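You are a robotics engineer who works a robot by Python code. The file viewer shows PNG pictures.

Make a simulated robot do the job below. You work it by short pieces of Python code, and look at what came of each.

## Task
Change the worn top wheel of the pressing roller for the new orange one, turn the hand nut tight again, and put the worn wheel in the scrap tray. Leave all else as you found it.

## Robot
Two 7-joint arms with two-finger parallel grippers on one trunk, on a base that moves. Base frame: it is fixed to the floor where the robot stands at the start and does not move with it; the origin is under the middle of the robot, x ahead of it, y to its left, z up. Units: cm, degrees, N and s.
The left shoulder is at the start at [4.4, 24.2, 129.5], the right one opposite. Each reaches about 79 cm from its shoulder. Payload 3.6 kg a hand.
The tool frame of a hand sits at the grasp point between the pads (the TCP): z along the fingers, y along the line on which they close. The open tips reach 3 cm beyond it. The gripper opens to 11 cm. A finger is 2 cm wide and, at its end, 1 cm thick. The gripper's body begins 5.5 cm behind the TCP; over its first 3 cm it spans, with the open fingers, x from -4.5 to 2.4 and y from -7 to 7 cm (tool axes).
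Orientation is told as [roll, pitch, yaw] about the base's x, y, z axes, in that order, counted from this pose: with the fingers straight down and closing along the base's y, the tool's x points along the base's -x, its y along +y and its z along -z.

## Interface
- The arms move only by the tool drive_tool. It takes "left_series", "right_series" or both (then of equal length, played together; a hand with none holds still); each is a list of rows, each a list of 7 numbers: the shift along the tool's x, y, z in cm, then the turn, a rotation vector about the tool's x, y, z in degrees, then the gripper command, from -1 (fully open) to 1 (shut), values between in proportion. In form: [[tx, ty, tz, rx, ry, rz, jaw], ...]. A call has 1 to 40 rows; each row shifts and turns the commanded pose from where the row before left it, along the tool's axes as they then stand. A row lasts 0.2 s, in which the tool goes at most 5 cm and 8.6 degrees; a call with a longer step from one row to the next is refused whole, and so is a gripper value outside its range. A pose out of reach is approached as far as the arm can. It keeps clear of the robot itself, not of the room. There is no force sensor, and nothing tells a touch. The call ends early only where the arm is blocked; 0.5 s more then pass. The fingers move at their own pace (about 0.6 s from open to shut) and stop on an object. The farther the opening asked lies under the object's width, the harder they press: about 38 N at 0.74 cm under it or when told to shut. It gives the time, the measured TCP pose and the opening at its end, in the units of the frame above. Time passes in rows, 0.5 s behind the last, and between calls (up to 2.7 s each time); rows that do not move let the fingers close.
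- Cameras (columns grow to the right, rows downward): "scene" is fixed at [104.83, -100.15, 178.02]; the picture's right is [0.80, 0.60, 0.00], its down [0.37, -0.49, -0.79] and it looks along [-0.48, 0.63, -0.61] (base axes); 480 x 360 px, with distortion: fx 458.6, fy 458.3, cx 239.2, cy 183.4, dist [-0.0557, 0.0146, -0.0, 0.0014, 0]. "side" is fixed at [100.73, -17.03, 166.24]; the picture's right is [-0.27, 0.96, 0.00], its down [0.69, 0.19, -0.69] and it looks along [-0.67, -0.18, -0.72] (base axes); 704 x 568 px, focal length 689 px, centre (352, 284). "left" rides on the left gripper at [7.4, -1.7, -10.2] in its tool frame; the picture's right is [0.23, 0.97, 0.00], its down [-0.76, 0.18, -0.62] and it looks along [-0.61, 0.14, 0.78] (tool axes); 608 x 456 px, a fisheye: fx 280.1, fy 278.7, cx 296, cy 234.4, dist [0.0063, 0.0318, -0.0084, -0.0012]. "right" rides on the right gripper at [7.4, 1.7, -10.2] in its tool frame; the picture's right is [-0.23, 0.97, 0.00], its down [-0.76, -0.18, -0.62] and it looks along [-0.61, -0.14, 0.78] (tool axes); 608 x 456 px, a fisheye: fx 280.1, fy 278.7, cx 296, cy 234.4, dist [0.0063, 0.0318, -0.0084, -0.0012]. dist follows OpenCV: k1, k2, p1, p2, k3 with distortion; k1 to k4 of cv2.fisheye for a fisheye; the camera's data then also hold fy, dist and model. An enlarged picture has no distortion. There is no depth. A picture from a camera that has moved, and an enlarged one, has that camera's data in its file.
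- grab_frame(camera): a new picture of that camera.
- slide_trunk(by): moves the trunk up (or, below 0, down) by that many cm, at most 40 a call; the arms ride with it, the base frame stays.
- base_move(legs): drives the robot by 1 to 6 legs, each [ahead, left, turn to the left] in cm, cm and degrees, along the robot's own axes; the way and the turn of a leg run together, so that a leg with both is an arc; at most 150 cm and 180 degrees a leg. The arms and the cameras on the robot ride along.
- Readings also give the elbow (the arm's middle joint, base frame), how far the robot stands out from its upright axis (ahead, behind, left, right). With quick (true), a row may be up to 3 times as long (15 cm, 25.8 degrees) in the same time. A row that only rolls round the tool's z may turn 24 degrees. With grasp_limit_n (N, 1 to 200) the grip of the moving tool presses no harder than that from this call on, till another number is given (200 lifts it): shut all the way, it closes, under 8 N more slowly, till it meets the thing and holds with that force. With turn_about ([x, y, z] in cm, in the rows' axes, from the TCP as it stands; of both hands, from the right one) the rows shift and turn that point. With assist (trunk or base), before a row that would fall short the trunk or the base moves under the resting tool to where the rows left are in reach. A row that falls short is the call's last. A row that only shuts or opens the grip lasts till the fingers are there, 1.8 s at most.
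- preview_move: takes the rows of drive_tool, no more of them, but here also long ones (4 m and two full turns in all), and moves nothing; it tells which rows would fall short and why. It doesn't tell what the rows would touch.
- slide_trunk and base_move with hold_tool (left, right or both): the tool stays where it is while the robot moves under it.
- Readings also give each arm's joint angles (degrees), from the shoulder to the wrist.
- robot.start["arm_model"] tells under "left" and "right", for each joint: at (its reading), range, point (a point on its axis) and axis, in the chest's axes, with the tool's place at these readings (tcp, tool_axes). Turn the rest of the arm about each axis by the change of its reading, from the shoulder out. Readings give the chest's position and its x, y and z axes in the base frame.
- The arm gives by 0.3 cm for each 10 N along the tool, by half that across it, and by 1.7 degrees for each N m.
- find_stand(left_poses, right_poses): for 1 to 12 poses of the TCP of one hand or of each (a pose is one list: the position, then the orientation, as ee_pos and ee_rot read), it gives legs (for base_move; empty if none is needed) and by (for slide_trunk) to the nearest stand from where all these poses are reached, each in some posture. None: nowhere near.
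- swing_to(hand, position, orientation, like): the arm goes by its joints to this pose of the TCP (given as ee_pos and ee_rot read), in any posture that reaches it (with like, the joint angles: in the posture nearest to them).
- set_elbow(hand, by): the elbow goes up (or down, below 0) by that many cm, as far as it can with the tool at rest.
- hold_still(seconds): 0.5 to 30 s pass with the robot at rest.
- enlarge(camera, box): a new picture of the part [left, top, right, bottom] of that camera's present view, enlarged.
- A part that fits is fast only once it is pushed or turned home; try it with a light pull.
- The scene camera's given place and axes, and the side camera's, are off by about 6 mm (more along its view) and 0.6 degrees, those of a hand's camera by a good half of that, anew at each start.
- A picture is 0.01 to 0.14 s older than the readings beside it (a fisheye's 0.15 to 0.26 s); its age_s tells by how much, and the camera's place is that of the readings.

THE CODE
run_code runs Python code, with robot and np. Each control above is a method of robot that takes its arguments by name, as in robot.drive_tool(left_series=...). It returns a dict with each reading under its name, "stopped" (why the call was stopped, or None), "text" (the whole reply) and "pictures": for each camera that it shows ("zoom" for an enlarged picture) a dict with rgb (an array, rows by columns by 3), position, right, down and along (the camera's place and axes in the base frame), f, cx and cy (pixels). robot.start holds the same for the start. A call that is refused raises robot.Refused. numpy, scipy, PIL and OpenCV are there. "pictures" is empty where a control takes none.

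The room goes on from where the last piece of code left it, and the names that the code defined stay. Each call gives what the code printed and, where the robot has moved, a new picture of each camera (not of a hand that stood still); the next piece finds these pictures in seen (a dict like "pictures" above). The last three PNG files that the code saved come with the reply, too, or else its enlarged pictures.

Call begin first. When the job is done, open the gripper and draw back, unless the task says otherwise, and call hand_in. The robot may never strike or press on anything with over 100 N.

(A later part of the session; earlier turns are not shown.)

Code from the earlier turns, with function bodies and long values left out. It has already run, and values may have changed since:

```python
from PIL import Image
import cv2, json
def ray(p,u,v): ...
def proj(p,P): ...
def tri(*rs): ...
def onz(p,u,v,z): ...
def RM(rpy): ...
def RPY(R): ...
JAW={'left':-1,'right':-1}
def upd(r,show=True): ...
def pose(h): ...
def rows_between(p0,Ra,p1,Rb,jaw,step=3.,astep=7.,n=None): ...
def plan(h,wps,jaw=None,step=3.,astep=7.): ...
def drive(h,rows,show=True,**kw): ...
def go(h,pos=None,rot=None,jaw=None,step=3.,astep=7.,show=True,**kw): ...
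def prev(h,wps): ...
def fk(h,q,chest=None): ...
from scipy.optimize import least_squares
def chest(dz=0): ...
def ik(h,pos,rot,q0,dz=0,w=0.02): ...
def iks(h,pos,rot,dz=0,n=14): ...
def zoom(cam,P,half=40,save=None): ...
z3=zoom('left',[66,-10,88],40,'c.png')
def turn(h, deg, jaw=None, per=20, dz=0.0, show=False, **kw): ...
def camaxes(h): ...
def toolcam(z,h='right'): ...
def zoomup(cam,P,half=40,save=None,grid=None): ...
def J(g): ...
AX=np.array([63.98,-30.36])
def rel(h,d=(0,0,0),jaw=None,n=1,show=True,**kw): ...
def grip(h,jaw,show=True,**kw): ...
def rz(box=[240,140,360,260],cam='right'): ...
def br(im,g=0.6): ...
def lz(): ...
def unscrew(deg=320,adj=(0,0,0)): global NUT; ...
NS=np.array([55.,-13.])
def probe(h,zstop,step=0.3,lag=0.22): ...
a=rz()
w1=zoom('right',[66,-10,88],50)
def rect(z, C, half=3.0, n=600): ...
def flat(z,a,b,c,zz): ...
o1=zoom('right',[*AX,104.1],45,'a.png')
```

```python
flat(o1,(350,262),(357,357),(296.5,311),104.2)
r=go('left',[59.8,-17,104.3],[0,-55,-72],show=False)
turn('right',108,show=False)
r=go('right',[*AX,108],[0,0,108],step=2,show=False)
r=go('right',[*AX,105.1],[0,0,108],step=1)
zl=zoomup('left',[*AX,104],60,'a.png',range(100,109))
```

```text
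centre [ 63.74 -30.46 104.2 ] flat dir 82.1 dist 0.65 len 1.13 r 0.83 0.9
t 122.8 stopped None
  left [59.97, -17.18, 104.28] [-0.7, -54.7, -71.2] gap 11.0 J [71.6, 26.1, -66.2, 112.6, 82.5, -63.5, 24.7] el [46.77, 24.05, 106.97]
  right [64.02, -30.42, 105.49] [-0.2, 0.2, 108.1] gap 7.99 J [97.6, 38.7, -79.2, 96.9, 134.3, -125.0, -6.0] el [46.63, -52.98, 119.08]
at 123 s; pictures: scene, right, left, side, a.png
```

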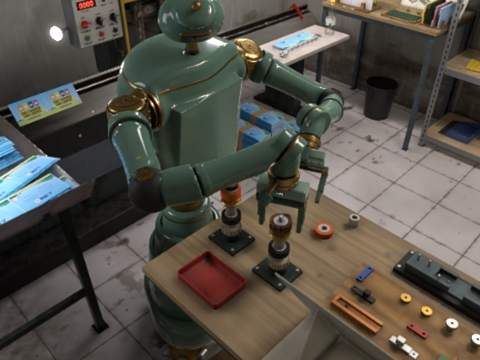

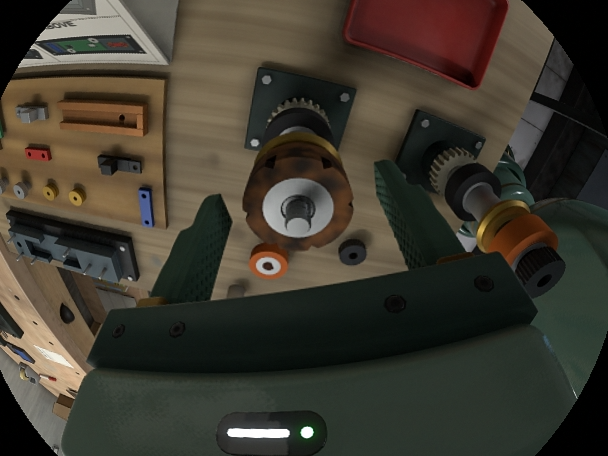

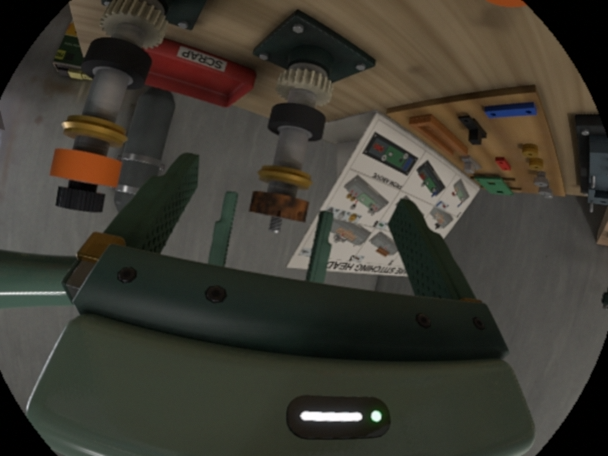

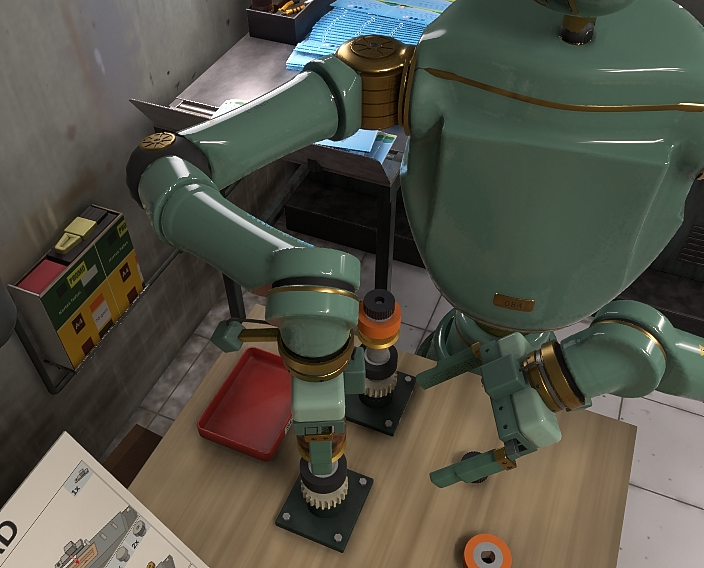

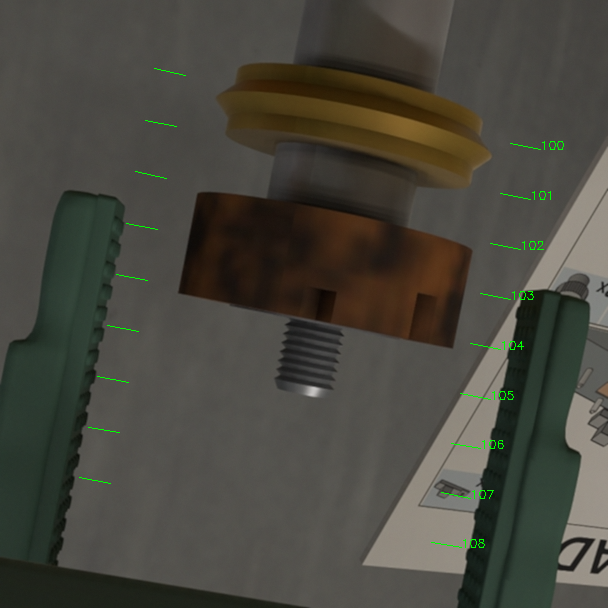

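```python
rel('right',[0.13,0.04,-0.4],n=2,jaw=J(6.2))
a=zoomup('left',[*AX,104],60,None,range(100,109))
grip('right',1)
WORNREF=rz([220,130,380,290]);WORNPOSE=pose('right')
rel('right',[0,0,0.8],n=4)
b=zoomup('left',[*AX,104],60,None,range(100,109))
Image.fromarray(br(np.hstack([a['rgb'],b['rgb']]))).save('a.png')
Image.fromarray(br(np.hstack([WORNREF['rgb'],rz([220,130,380,290])['rgb']]))).save('b.png')
```

```text
t 123.5 stopped None
  left [59.97, -17.18, 104.28] [-0.7, -54.7, -71.2] gap 11.0 J [71.6, 26.1, -66.2, 112.6, 82.5, -63.5, 24.7] el [46.77, 24.05, 106.97]
  right [64.02, -30.26, 105.05] [0.1, 0.3, 108.3] gap 6.2 J [97.2, 38.5, -79.3, 96.7, 134.0, -124.9, -6.1] el [46.41, -52.83, 119.13]
t 124.6 stopped None
  left [59.96, -17.17, 104.28] [-0.7, -54.7, -71.2] gap 11.0 J [71.6, 26.1, -66.2, 112.6, 82.5, -63.5, 24.7] el [46.77, 24.05, 106.97]
  right [64.04, -30.25, 105.08] [0.2, 0.2, 108.3] gap 5.29 J [97.3, 38.4, -79.4, 96.5, 134.2, -124.9, -6.2] el [46.41, -52.83, 119.13]
t 125.8 stopped None
  left [59.99, -17.18, 104.28] [-0.7, -54.7, -71.1] gap 11.0 J [71.6, 26.1, -66.2, 112.6, 82.5, -63.5, 24.7] el [46.77, 24.05, 106.97]
  right [63.95, -30.3, 105.9] [0.1, 0.2, 108.3] gap 5.29 J [98.7, 38.5, -79.6, 96.5, 135.6, -125.6, -5.7] el [46.66, -52.78, 119.26]
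at 126 s; pictures: scene, right, side, a.png, b.png
```

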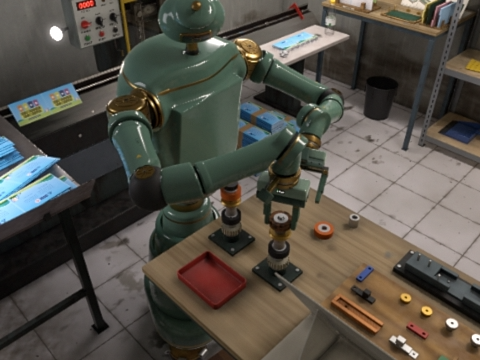

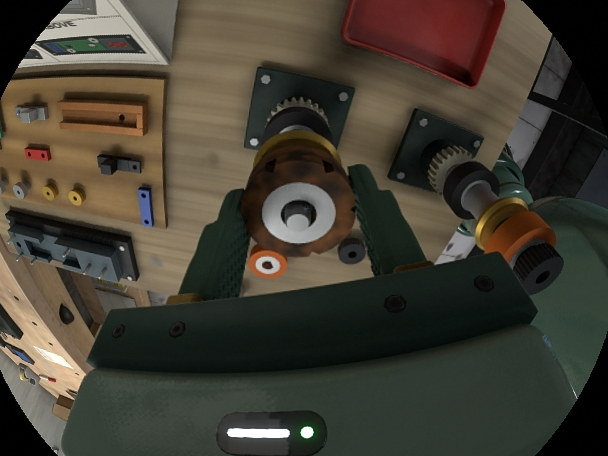

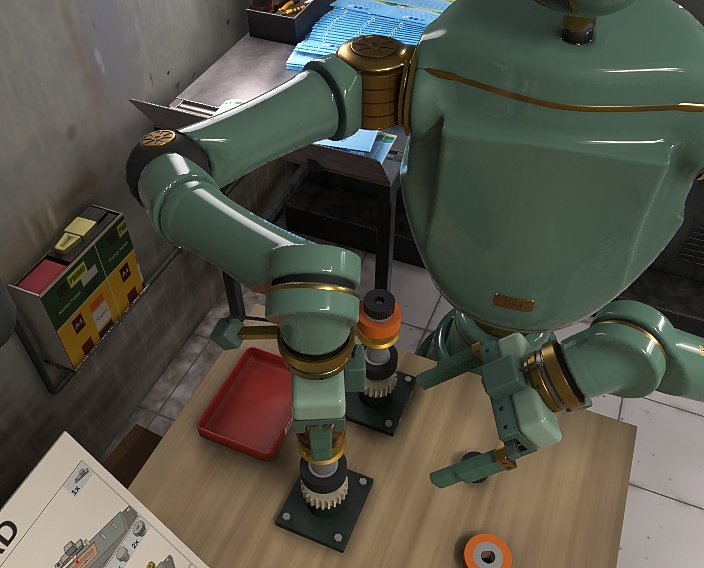

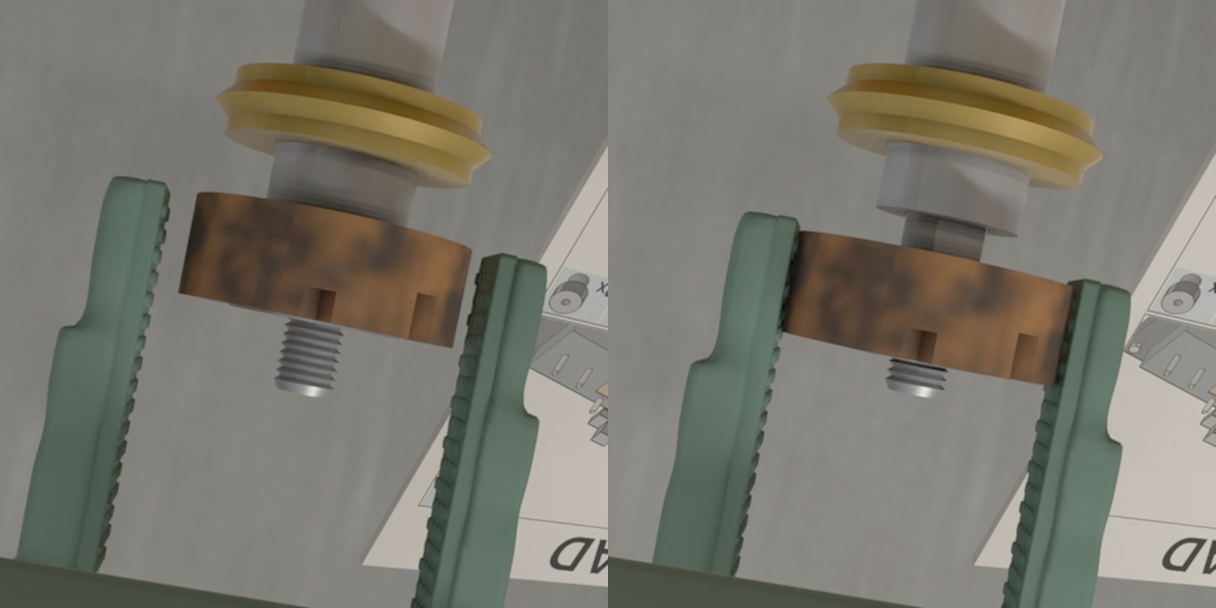

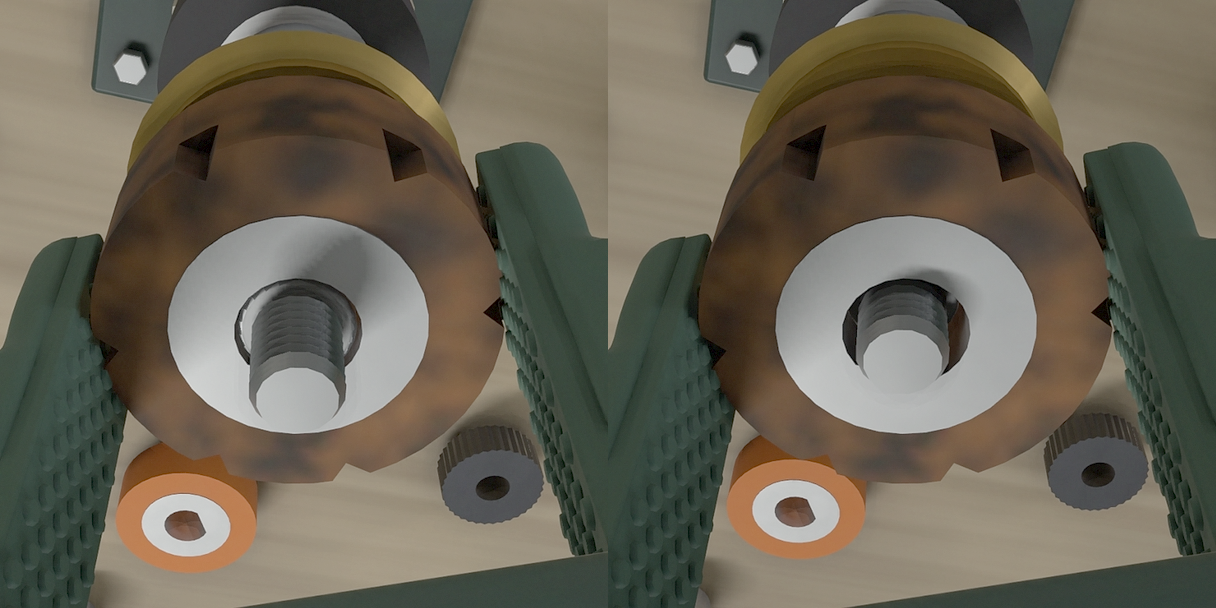

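```python
rel('right',[0,0,3.2],n=8)
WUP=rz([220,130,380,290]);a=zoomup('left',[*AX,104],60,None,range(100,109))
Image.fromarray(br(np.hstack([a['rgb'],WUP['rgb']]))).save('a.png')
rel('right',[0,0,5],n=2)
r=go('right',[57,-42,114],[0,0,81])
```

```text
t 127.9 stopped None
  left [59.96, -17.2, 104.28] [-0.7, -54.7, -71.2] gap 11.0 J [71.6, 26.1, -66.2, 112.6, 82.5, -63.5, 24.7] el [46.77, 24.05, 106.97]
  right [63.8, -30.25, 108.98] [0.1, 0.2, 108.3] gap 5.29 J [103.5, 38.0, -80.9, 95.3, 141.0, -128.0, -4.2] el [46.82, -52.62, 121.73]
t 128.8 stopped None
  left [59.96, -17.18, 104.27] [-0.7, -54.7, -71.1] gap 11.0 J [71.6, 26.1, -66.2, 112.5, 82.5, -63.5, 24.7] el [46.77, 24.05, 106.97]
  right [63.91, -30.12, 114.23] [0.1, 0.3, 108.3] gap 5.29 J [111.8, 36.5, -83.2, 91.5, 149.9, -132.1, -2.6] el [46.12, -51.89, 125.48]
t 130.2 stopped None
  left [59.96, -17.18, 104.28] [-0.7, -54.7, -71.1] gap 11.0 J [71.6, 26.2, -66.1, 112.6, 82.6, -63.5, 24.7] el [46.77, 24.05, 106.97]
  right [56.75, -42.25, 113.92] [0.1, 0.0, 81.0] gap 5.29 J [118.3, 61.4, -88.8, 109.3, 153.8, -131.6, 17.3] el [36.83, -61.56, 125.25]
at 130 s; pictures: scene, right, side, a.png
```

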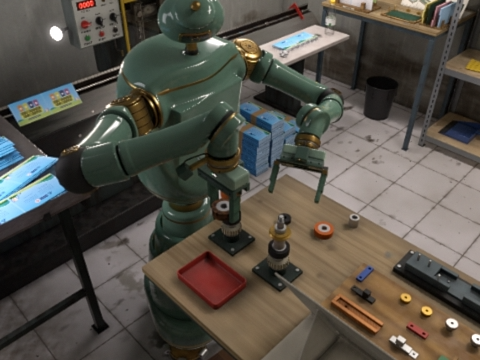

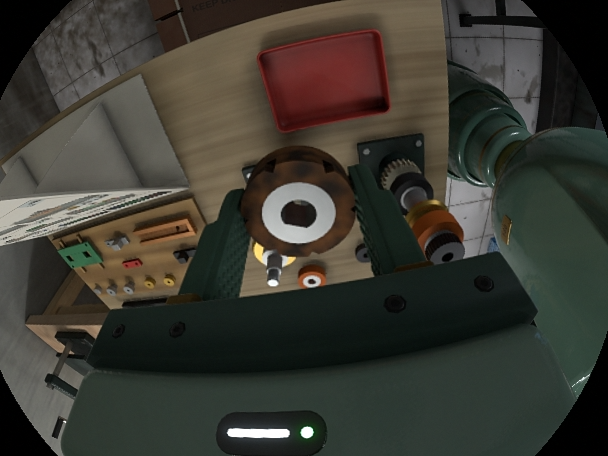

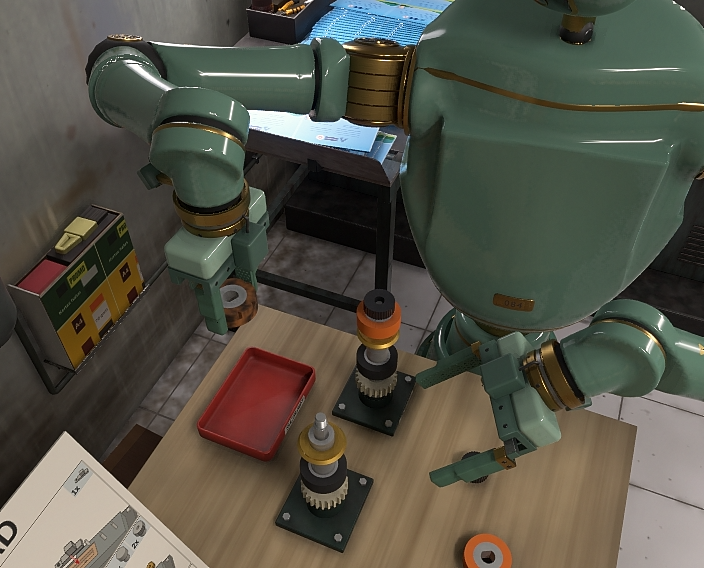

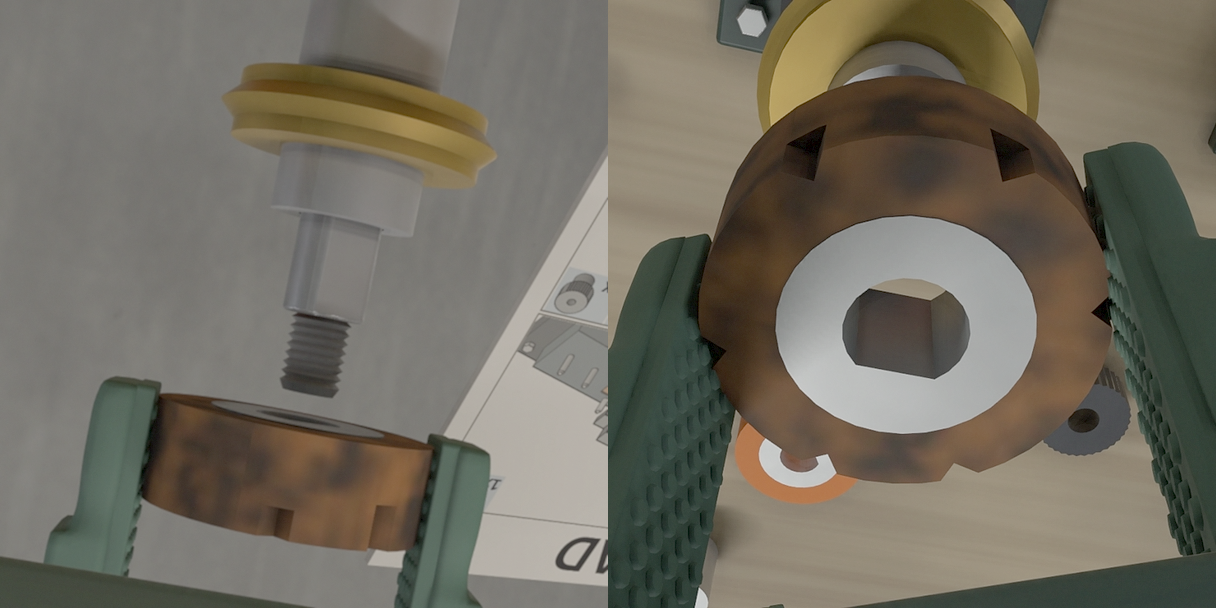

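```python
p=seen['right'];cs=[onz(p,*q,88) for q in [(258,54),(380,29),(391,111),(279,133)]];print(np.array(cs),np.mean(cs,0))
TC=np.mean(cs,0)[:2]
r=drive('right',plan('right',[([TC[0],TC[1]-0.3,112],None),([TC[0],TC[1]-0.3,93],None)],step=2.5))
```

```text
[[ 58.38 -49.99  88.  ]
 [ 43.53 -47.87  88.  ]
 [ 45.2  -37.14  88.  ]
 [ 60.22 -39.35  88.  ]] [ 51.83 -43.59  88.  ]
t 132.9 stopped None
  left [59.95, -17.2, 104.29] [-0.7, -54.7, -71.2] gap 11.0 J [71.7, 26.1, -66.2, 112.6, 82.6, -63.5, 24.7] el [46.73, 24.04, 106.72]
  right [52.31, -43.8, 93.02] [0.0, 0.0, 81.1] gap 5.29 J [86.7, 72.1, -90.8, 123.3, 110.8, -98.7, 1.2] el [32.43, -64.47, 116.34]
at 133 s; pictures: scene, right, side
```

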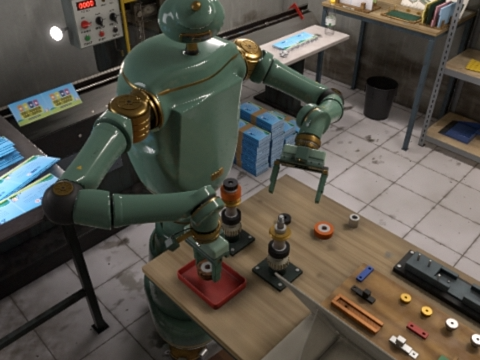

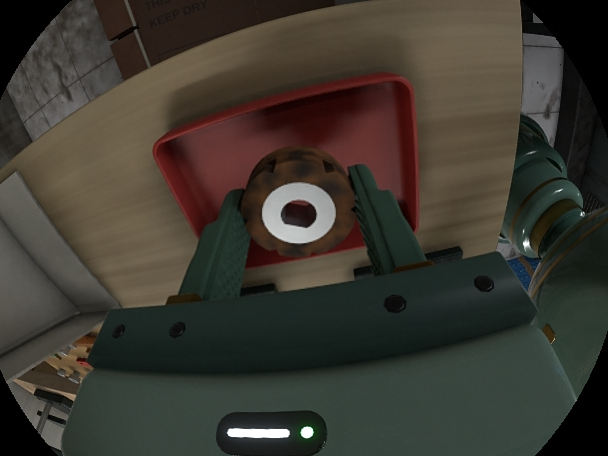

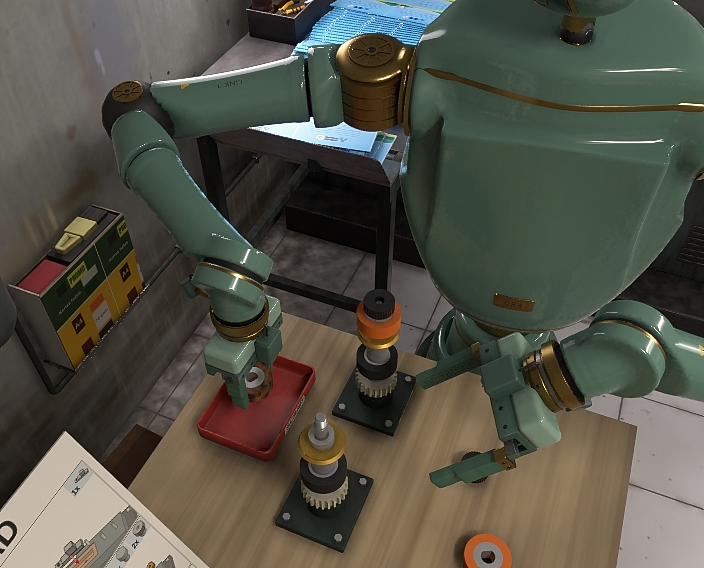

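```python
rel('right',[0,0,-3],n=3)
print(probe('right',88.3,lag=0.22))
```

```text
t 133.8 stopped None
  left [59.96, -17.21, 104.28] [-0.7, -54.7, -71.2] gap 11.0 J [71.7, 26.1, -66.2, 112.6, 82.6, -63.5, 24.7] el [46.75, 24.04, 106.7]
  right [52.09, -43.84, 89.82] [0.1, 0.0, 81.0] gap 5.29 J [82.3, 71.1, -91.8, 121.9, 104.8, -94.0, -0.5] el [32.72, -64.17, 115.38]
89.52 [52.16, -43.72, 89.6] [0.1, 0.0, 80.9] None
89.22 [52.19, -43.82, 89.39] [0.0, 0.0, 80.9] None
88.92 [52.17, -43.82, 89.39] [0.0, 0.0, 80.9] None
(np.float64(88.92), 89.39)
at 137 s; pictures: scene, right, side
```

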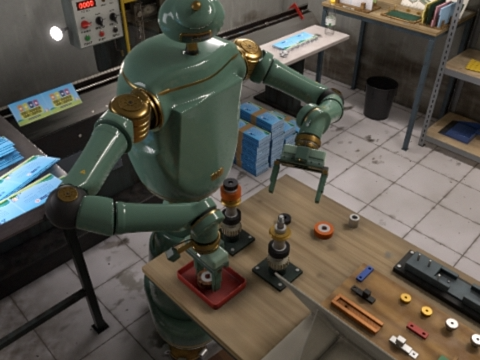

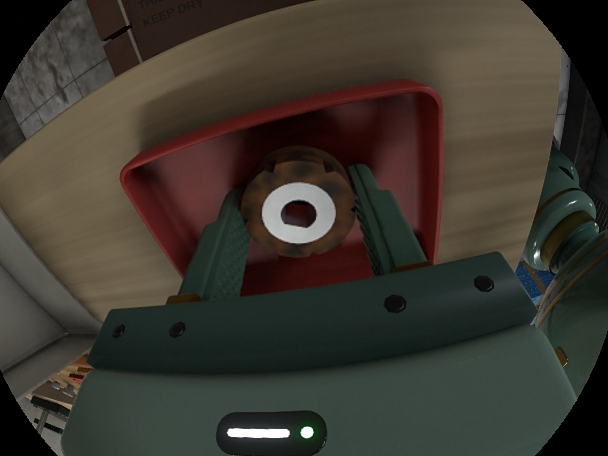

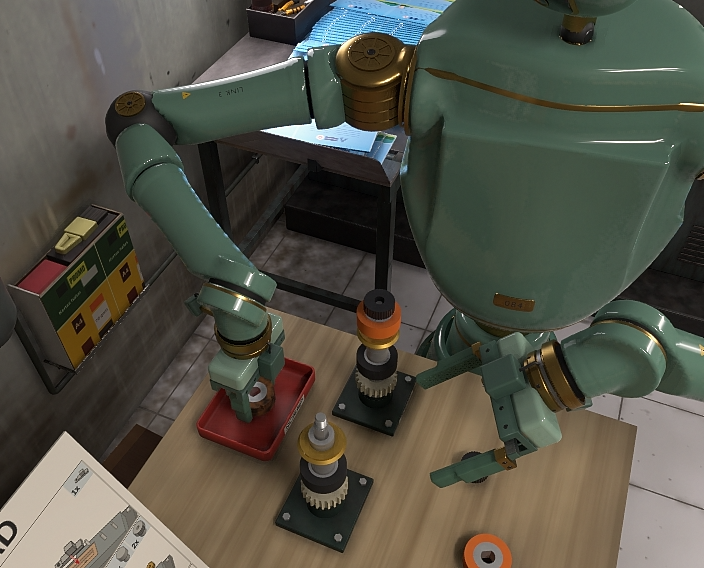

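```python
rel('right',[0,0,0.5],n=2,show=False)
grip('right',J(7),show=False)
rel('right',[0,0,24],n=8,show=False)
r=go('right',[*AX,113],[0,0,0],jaw=J(8),show=False)
r=go('right',[*AX,110],[0,0,-60])
s1=zoom('right',[*AX,104],30)
Image.fromarray(br(np.hstack([s1['rgb'][:600],rect(s1,[*AX,104.1],1.5)]),0.8)).save('a.png')
t=toolcam(WUP);
for zz in(0.8,1.0): flat(t,(857-608,365),(936-608,379),(906-608,330),zz);print(np.linalg.norm(onz(t,776-608,325,zz)-onz(t,1037-608,325,zz)))
```

```text
t 145.4 stopped None
  left [59.96, -17.19, 104.28] [-0.7, -54.7, -71.2] gap 11.0 J [71.5, 26.1, -66.2, 112.5, 82.5, -63.4, 24.5] el [46.67, 23.98, 106.93]
  right [63.89, -30.44, 109.94] [-0.2, -0.1, -59.8] gap 7.97 J [131.3, 34.1, -119.2, 94.5, 145.6, -95.8, 140.0] el [44.01, -51.05, 132.79]
centre [0.01 0.12 0.8 ] flat dir -154.4 dist 0.72 len 1.13 r 0.89 0.93
3.505405853258379
centre [-0.12  0.1   1.  ] flat dir -154.4 dist 0.73 len 1.15 r 0.91 0.95
3.5691405051358043
at 145 s; pictures: scene, right, side, a.png
```

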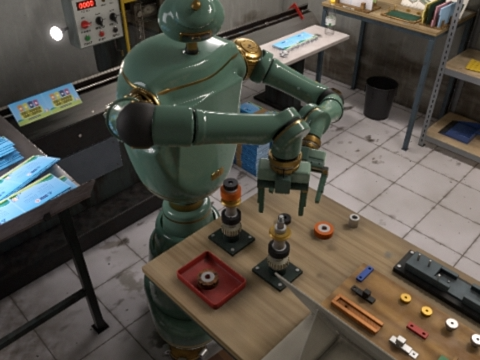

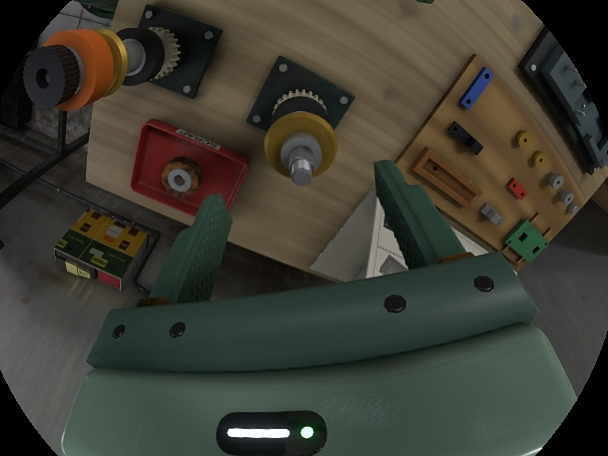

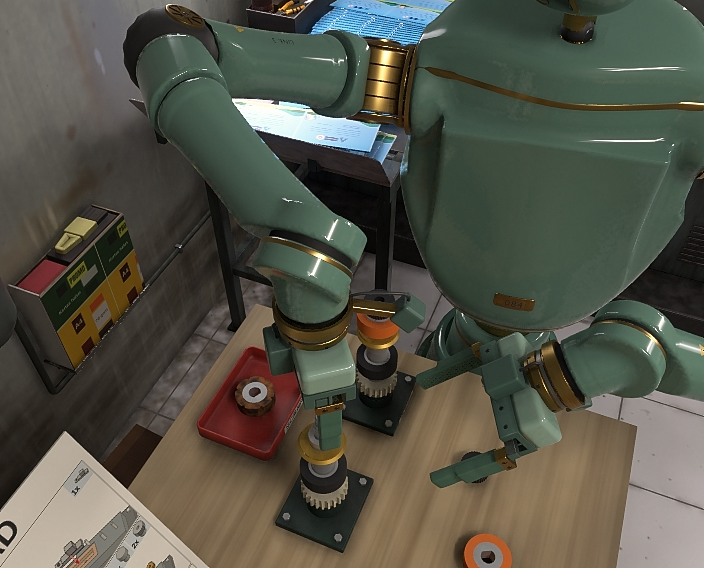

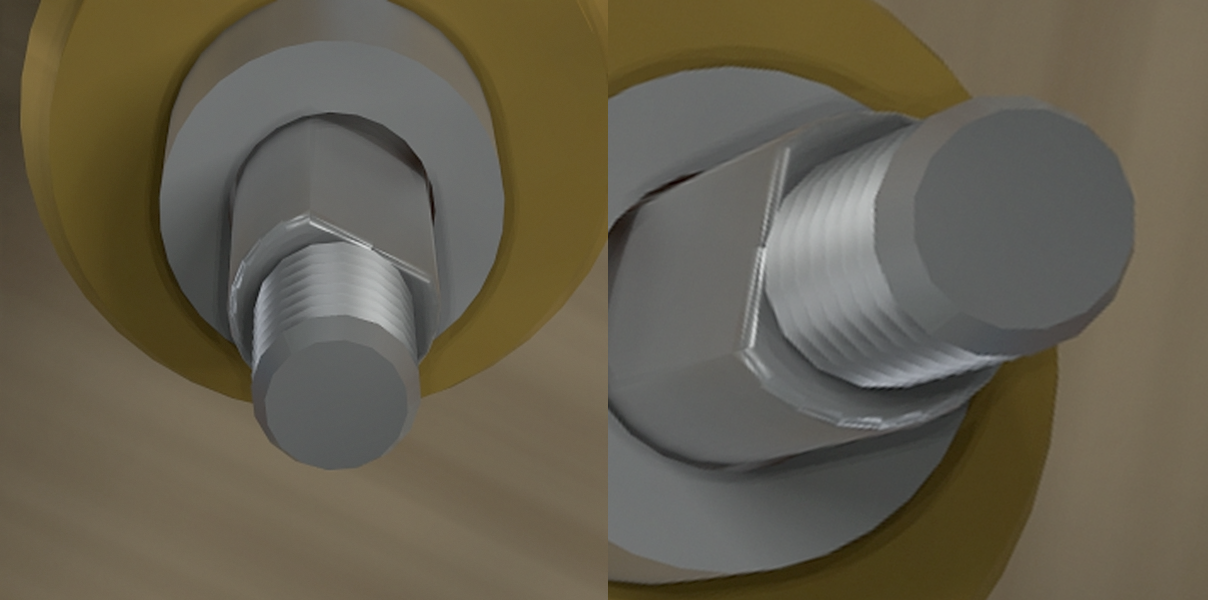

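```python
r=go('left',[58,14,112],[0,-40,-72],show=False)
r=go('right',[*AX,114],None,show=False)
turn('right',168,show=False)
r=go('right',[66.3,-9.95,112],[0,0,108],show=False)
turn('right',118.3,show=False)
r=go('right',[66.3,-9.95,93],[0,0,226.3],step=2.5)
w2=rz([220,110,380,270]);Image.fromarray(w2['rgb']).save('a.png')
```

```text
t 158.3 stopped stopped in row 8 (right hand): the arm was blocked; the commanded pose is now the measured one
  left [58.26, 13.98, 112.02] [0.3, -40.2, -72.5] gap 11.0 J [80.5, 71.3, -54.2, 114.3, 138.5, -88.5, -4.2] el [32.14, 41.32, 116.86]
  right [66.48, -10.14, 95.76] [0.5, -0.1, -134.1] gap 7.97 J [79.2, 1.0, -67.4, 68.3, 109.2, -128.4, -119.2] el [50.07, -33.36, 109.63]
STOPPED stopped in row 8 (right hand): the arm was blocked; the commanded pose is now the measured one
at 158 s; pictures: scene, right, left, side, a.png
```

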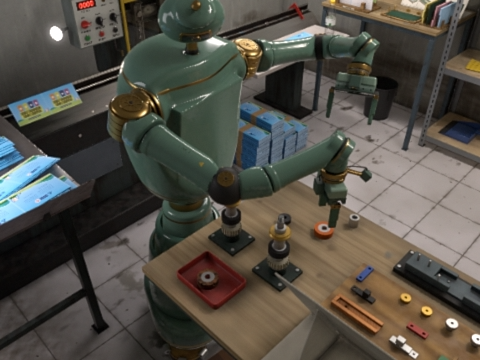

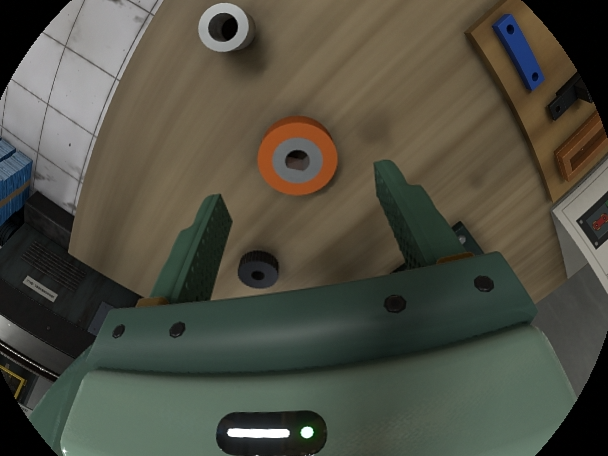

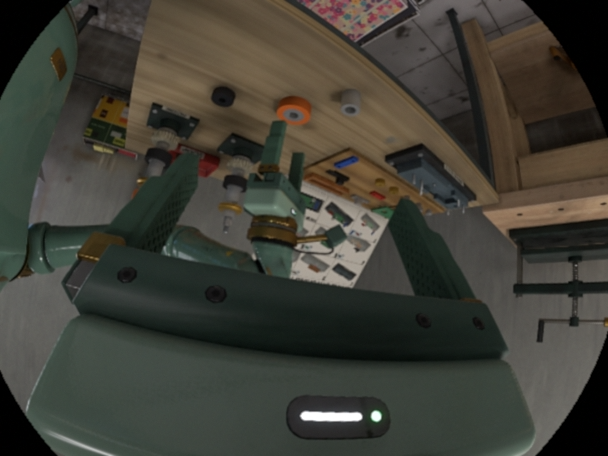

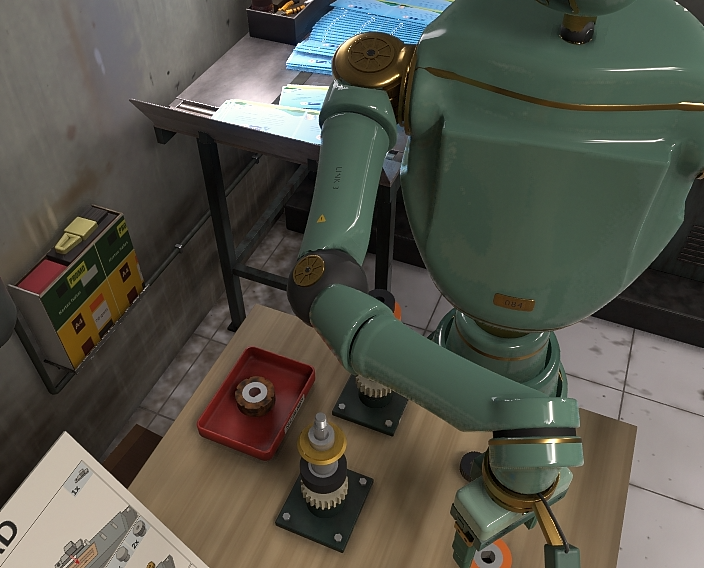

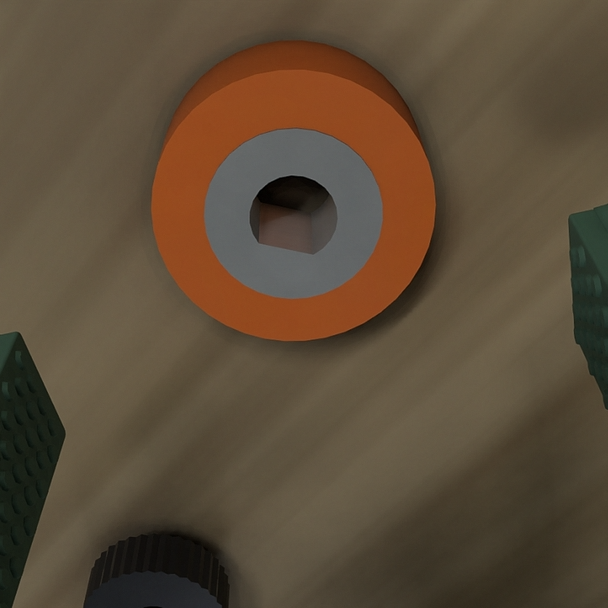

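```python
rel('right',[0,0,10],n=5)
r=upd(robot.set_elbow(hand='right',by=12));print(r['text'][:300])
a=robot.enlarge(camera='side',box=[250,270,450,560])
```

```text
t 159.7 stopped None
  left [58.26, 13.98, 112.0] [0.3, -40.2, -72.5] gap 11.0 J [80.4, 71.3, -54.2, 114.3, 138.5, -88.5, -4.2] el [32.14, 41.32, 116.86]
  right [66.31, -9.96, 105.76] [0.5, -0.1, -134.2] gap 7.97 J [92.7, 1.4, -69.1, 68.3, 127.9, -136.6, -110.3] el [51.49, -33.62, 117.01]
t 161.2 stopped None
  left [58.25, 13.95, 111.99] [0.3, -40.2, -72.5] gap 11.0 J [80.7, 71.3, -54.3, 114.3, 138.6, -88.6, -4.1] el [32.18, 41.42, 116.88]
  right [66.26, -10.01, 105.71] [0.3, -0.1, -134.3] gap 7.97 J [118.0, 1.7, -110.4, 68.6, 144.7, -96.1, -135.5] el [50.01, -34.12, 128.64]
clock: 161.2
left_ee_pos: [58.25, 13.95, 111.99]
left_ee_rot: [0.3, -40.2, -72.5]
left_finger_gap: 11.0
left_joint angles: [80.7, 71.3, -54.3, 114.3, 138.6, -88.6, -4.1]
left_elbow: [32.18, 41.42, 116.88]
right_ee_pos: [66.26, -10.01, 105.71]
right_ee_rot: [0.3, -0.1, -134.3]
right_finger_gap: 7.97
at 161 s; pictures: scene, right, side, 227_zoom.png
```

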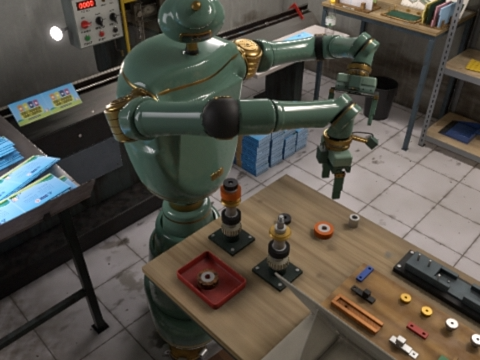

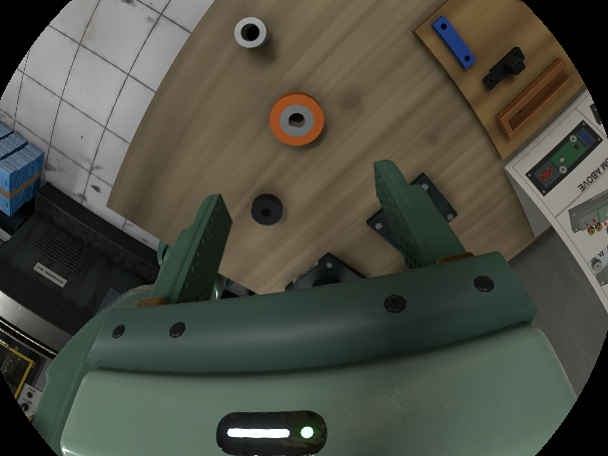

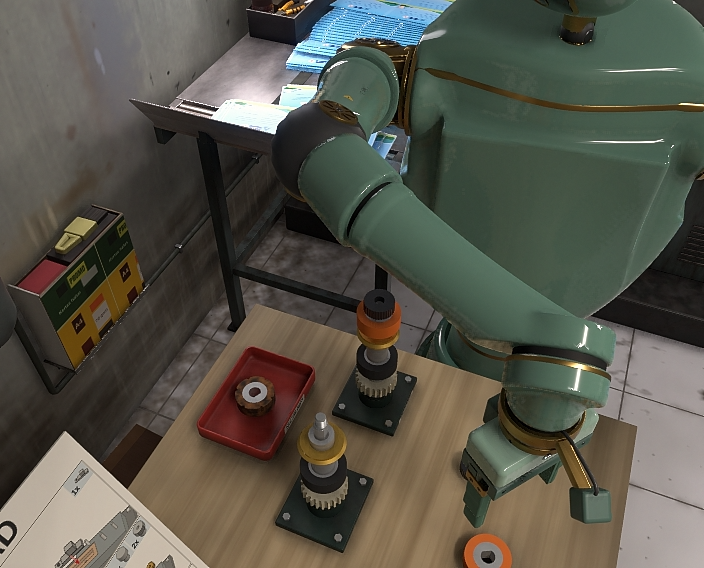

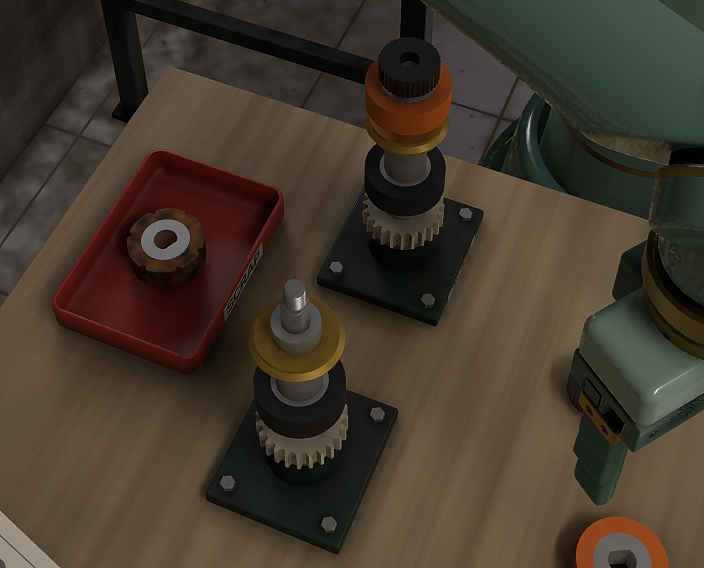

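```python
def safe_down(pos,rot=None,minel=119,stepz=3.5):
    while True:
        p,R=pose('right');last=p[2]-pos[2]<=stepz+0.3
        tgt=np.array(pos,float) if last else np.array([pos[0],pos[1],p[2]-stepz])
        r=go('right',tgt,rot,step=1.5,show=False)
        print(r['right_ee_pos'],r['right_ee_rot'],'el',r['right_elbow'],r['right_joint angles'])
        if r['stopped']: return False
        if r['right_elbow'][2]<minel:
            r=upd(robot.set_elbow(hand='right',by=minel+2-r['right_elbow'][2]),False);print(' raised',r['right_elbow'])
        if last: return True
safe_down([66.3,-9.95,92],[0,0,226.3])
w2=rz([220,130,380,290]);Image.fromarray(w2['rgb']).save('a.png')
```

```text
[66.24, -10.0, 102.06] [0.3, -0.1, -133.8] el [50.53, -33.94, 126.69] [113.2, 1.4, -111.4, 68.7, 139.5, -92.1, -136.8]
[66.42, -9.89, 98.73] [-0.2, -0.1, -133.7] el [50.96, -33.54, 124.28] [109.0, 1.1, -111.6, 67.9, 135.4, -89.4, -137.8]
[66.41, -9.94, 95.24] [-0.1, 0.2, -133.6] el [51.31, -33.23, 122.46] [106.8, 0.6, -114.0, 68.1, 132.2, -84.6, -139.1]
[66.44, -10.01, 91.93] [-0.1, 0.3, -133.6] el [51.57, -33.22, 120.62] [102.7, 0.3, -114.6, 66.7, 128.2, -82.0, -139.9]
at 165 s; pictures: scene, right, side, a.png
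```

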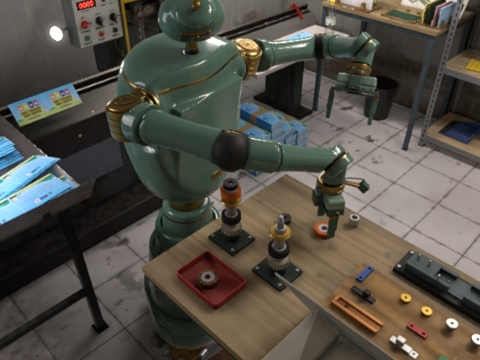

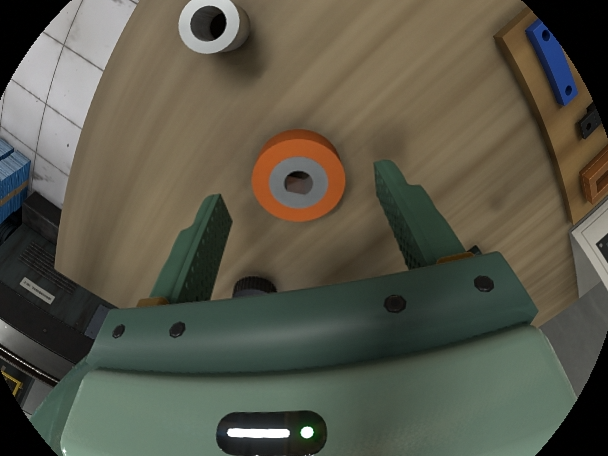

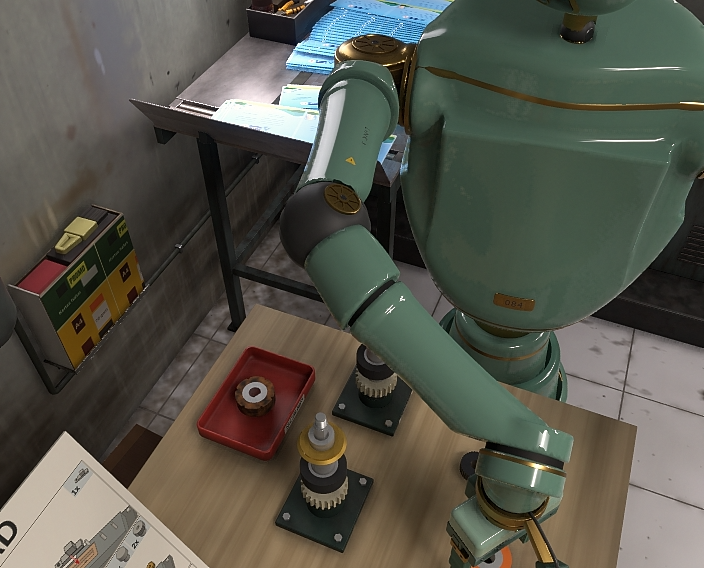

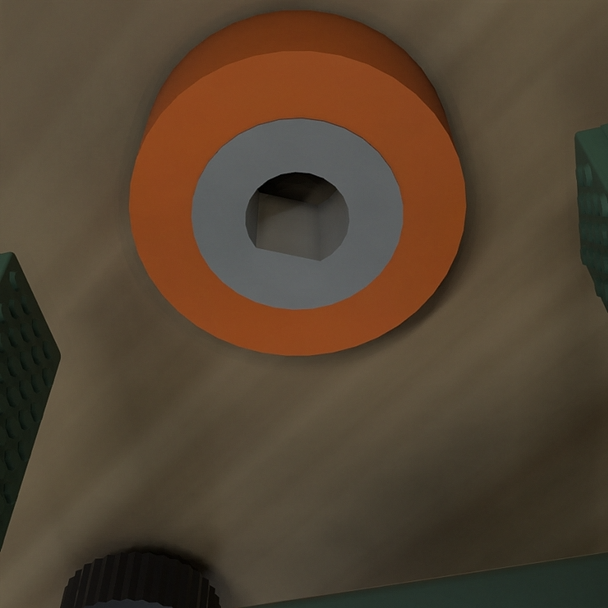

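```python
def hubfit(z,dia=3.505,thr=0.35,seed=None):
    im=cv2.GaussianBlur(z['rgb'],(3,3),0).astype(float)
    sat=(im[...,0]-im[...,2])/(im.max(2)+1)
    m=((sat<thr)&(im.max(2)>45)).astype(np.uint8)
    m=cv2.morphologyEx(m,cv2.MORPH_OPEN,np.ones((5,5),np.uint8))
    n,lab=cv2.connectedComponents(m)
    l=lab[seed[1],seed[0]]
    cs,_=cv2.findContours((lab==l).astype(np.uint8),cv2.RETR_EXTERNAL,cv2.CHAIN_APPROX_NONE)
    c=max(cs,key=len)[:,0][::3]
    t=toolcam(z);P=np.array([onz(t,u+.5,v+.5,0.8) for u,v in c])[:,:2]
    s=least_squares(lambda x:np.linalg.norm(P-x[:2],axis=1)-x[2],[*P.mean(0),1.5],loss='cauchy',f_scale=0.02)
    k=dia/2/s.x[2];C=t['position']+k*(np.r_[s.x[:2],0.8]-t['position'])
    print('hub',np.round(C,3),'raw dia',round(2*s.x[2],3),'rms',np.median(np.abs(s.fun)).round(3))
    return C
REFC=hubfit(WUP,seed=(200,325),thr=0.2)
C=hubfit(w2,seed=(215,215))
flat(toolcam(w2),(256,247),(321,261),(297,218),C[2])
```

```text
hub [-0.01  0.12  0.74] raw dia 3.524 rms 0.005
hub [-0.34  0.07  4.55] raw dia 2.614 rms 0.003
centre [-0.3   0.07  4.55] flat dir -153.1 dist 0.7 len 1.14 r 0.88 0.92
at 165 s; pictures: none, as the robot has not moved
```

```python
C1=hubfit(w1,seed=(215,360))
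print(w1['tool']['right'][0],pose('right')[0],C1[2]-C[2])
t=toolcam(w2);print('outer',np.linalg.norm(onz(t,130,205,C[2])-onz(t,466,205,C[2])))
t=toolcam(WUP);print('worn outer',np.linalg.norm(onz(t,700-608,300,0.74)-onz(t,1112-608,300,0.74)))
r=go('right',[66.44,-10.01,89.9],None,step=1)
w3=rz([220,130,380,290]);C3=hubfit(w3,seed=(205,270));Image.fromarray(w3['rgb']).save('a.png')
```

```text
hub [-0.68  0.07 10.08] raw dia 1.902 rms 0.002
[65.85 -9.94 97.81] [ 66.44 -10.01  91.93] 5.525678332149623
outer 5.544578382734072
worn outer 5.400432844129472
t 166.2 stopped None
  left [58.27, 13.97, 112.0] [0.3, -40.2, -72.6] gap 11.0 J [80.4, 71.3, -54.4, 114.3, 138.4, -88.3, -4.3] el [32.34, 41.14, 117.0]
  right [66.51, -10.07, 89.82] [-0.1, 0.3, -133.6] gap 7.97 J [100.1, -0.3, -114.9, 65.1, 125.9, -80.6, -140.7] el [51.38, -32.69, 118.97]
hub [-0.28  0.09  1.89] raw dia 3.19 rms 0.005
at 166 s; pictures: scene, right, side, a.png
```

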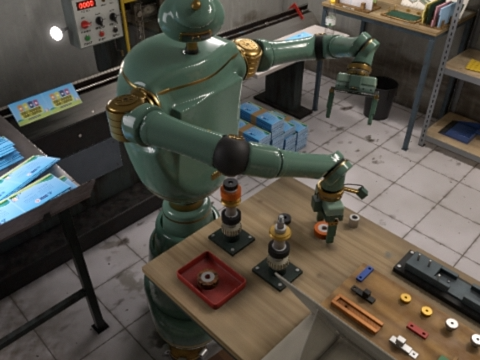

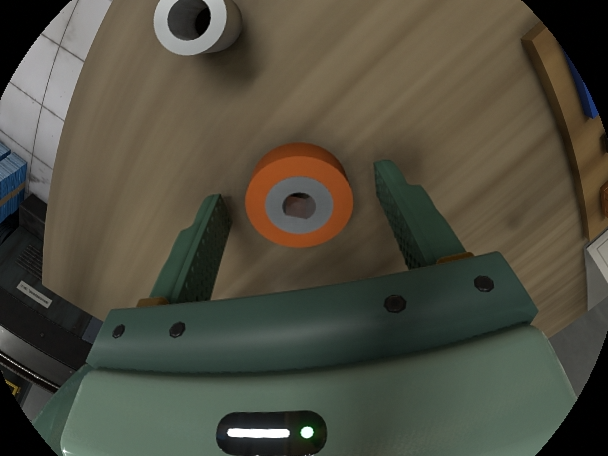

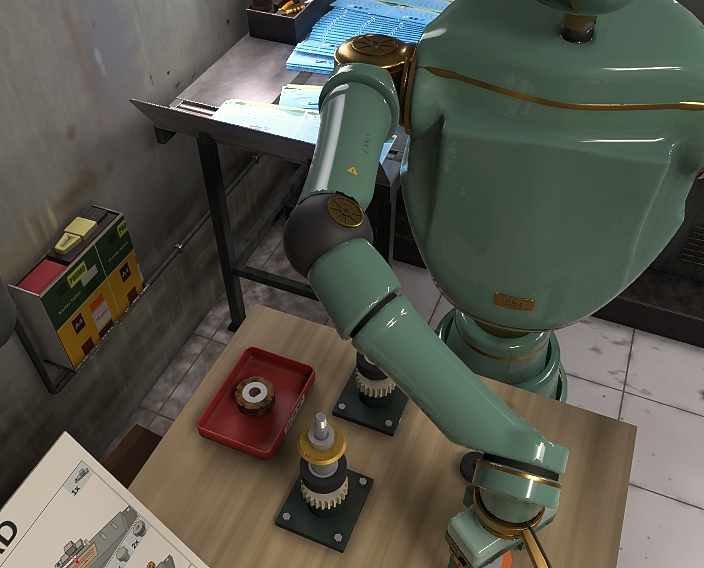

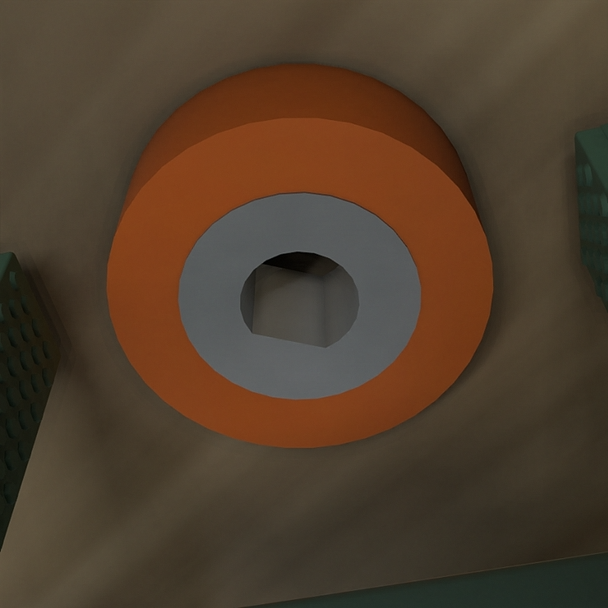

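```python
def settle(h='right',n=3): return rel(h,n=n,show=False)
def trel(h,d,rz_=0.,n=1,jaw=None,show=False):
    j=JAW[h] if jaw is None else jaw
    return drive(h,[[d[0]/n,d[1]/n,d[2]/n,0,0,rz_/n,j]]*n+[[0,0,0,0,0,0,j]]*2,show)
WB=[220,130,380,290]
settle();C3=hubfit(rz(WB),seed=(205,290))
trel('right',[C3[0]-REFC[0],C3[1]-REFC[1],0.85],n=2,jaw=J(6.4),show=True)
w4=rz(WB);C4=hubfit(w4,seed=(200,320));Image.fromarray(np.hstack([w4['rgb'],WUP['rgb']])).save('a.png')
```

```text
hub [-0.32  0.08  1.84] raw dia 3.203 rms 0.005
t 167.9 stopped None
  left [58.25, 13.95, 111.98] [0.3, -40.2, -72.5] gap 11.0 J [79.7, 71.3, -54.6, 114.2, 137.9, -87.7, -4.9] el [32.14, 41.35, 117.49]
  right [66.11, -10.27, 89.11] [-0.1, -0.3, -133.6] gap 6.34 J [98.8, -0.8, -116.0, 64.3, 125.6, -79.6, -141.4] el [51.55, -32.72, 118.72]
hub [0.01 0.14 1.  ] raw dia 3.443 rms 0.004
at 168 s; pictures: scene, right, side, a.png
```

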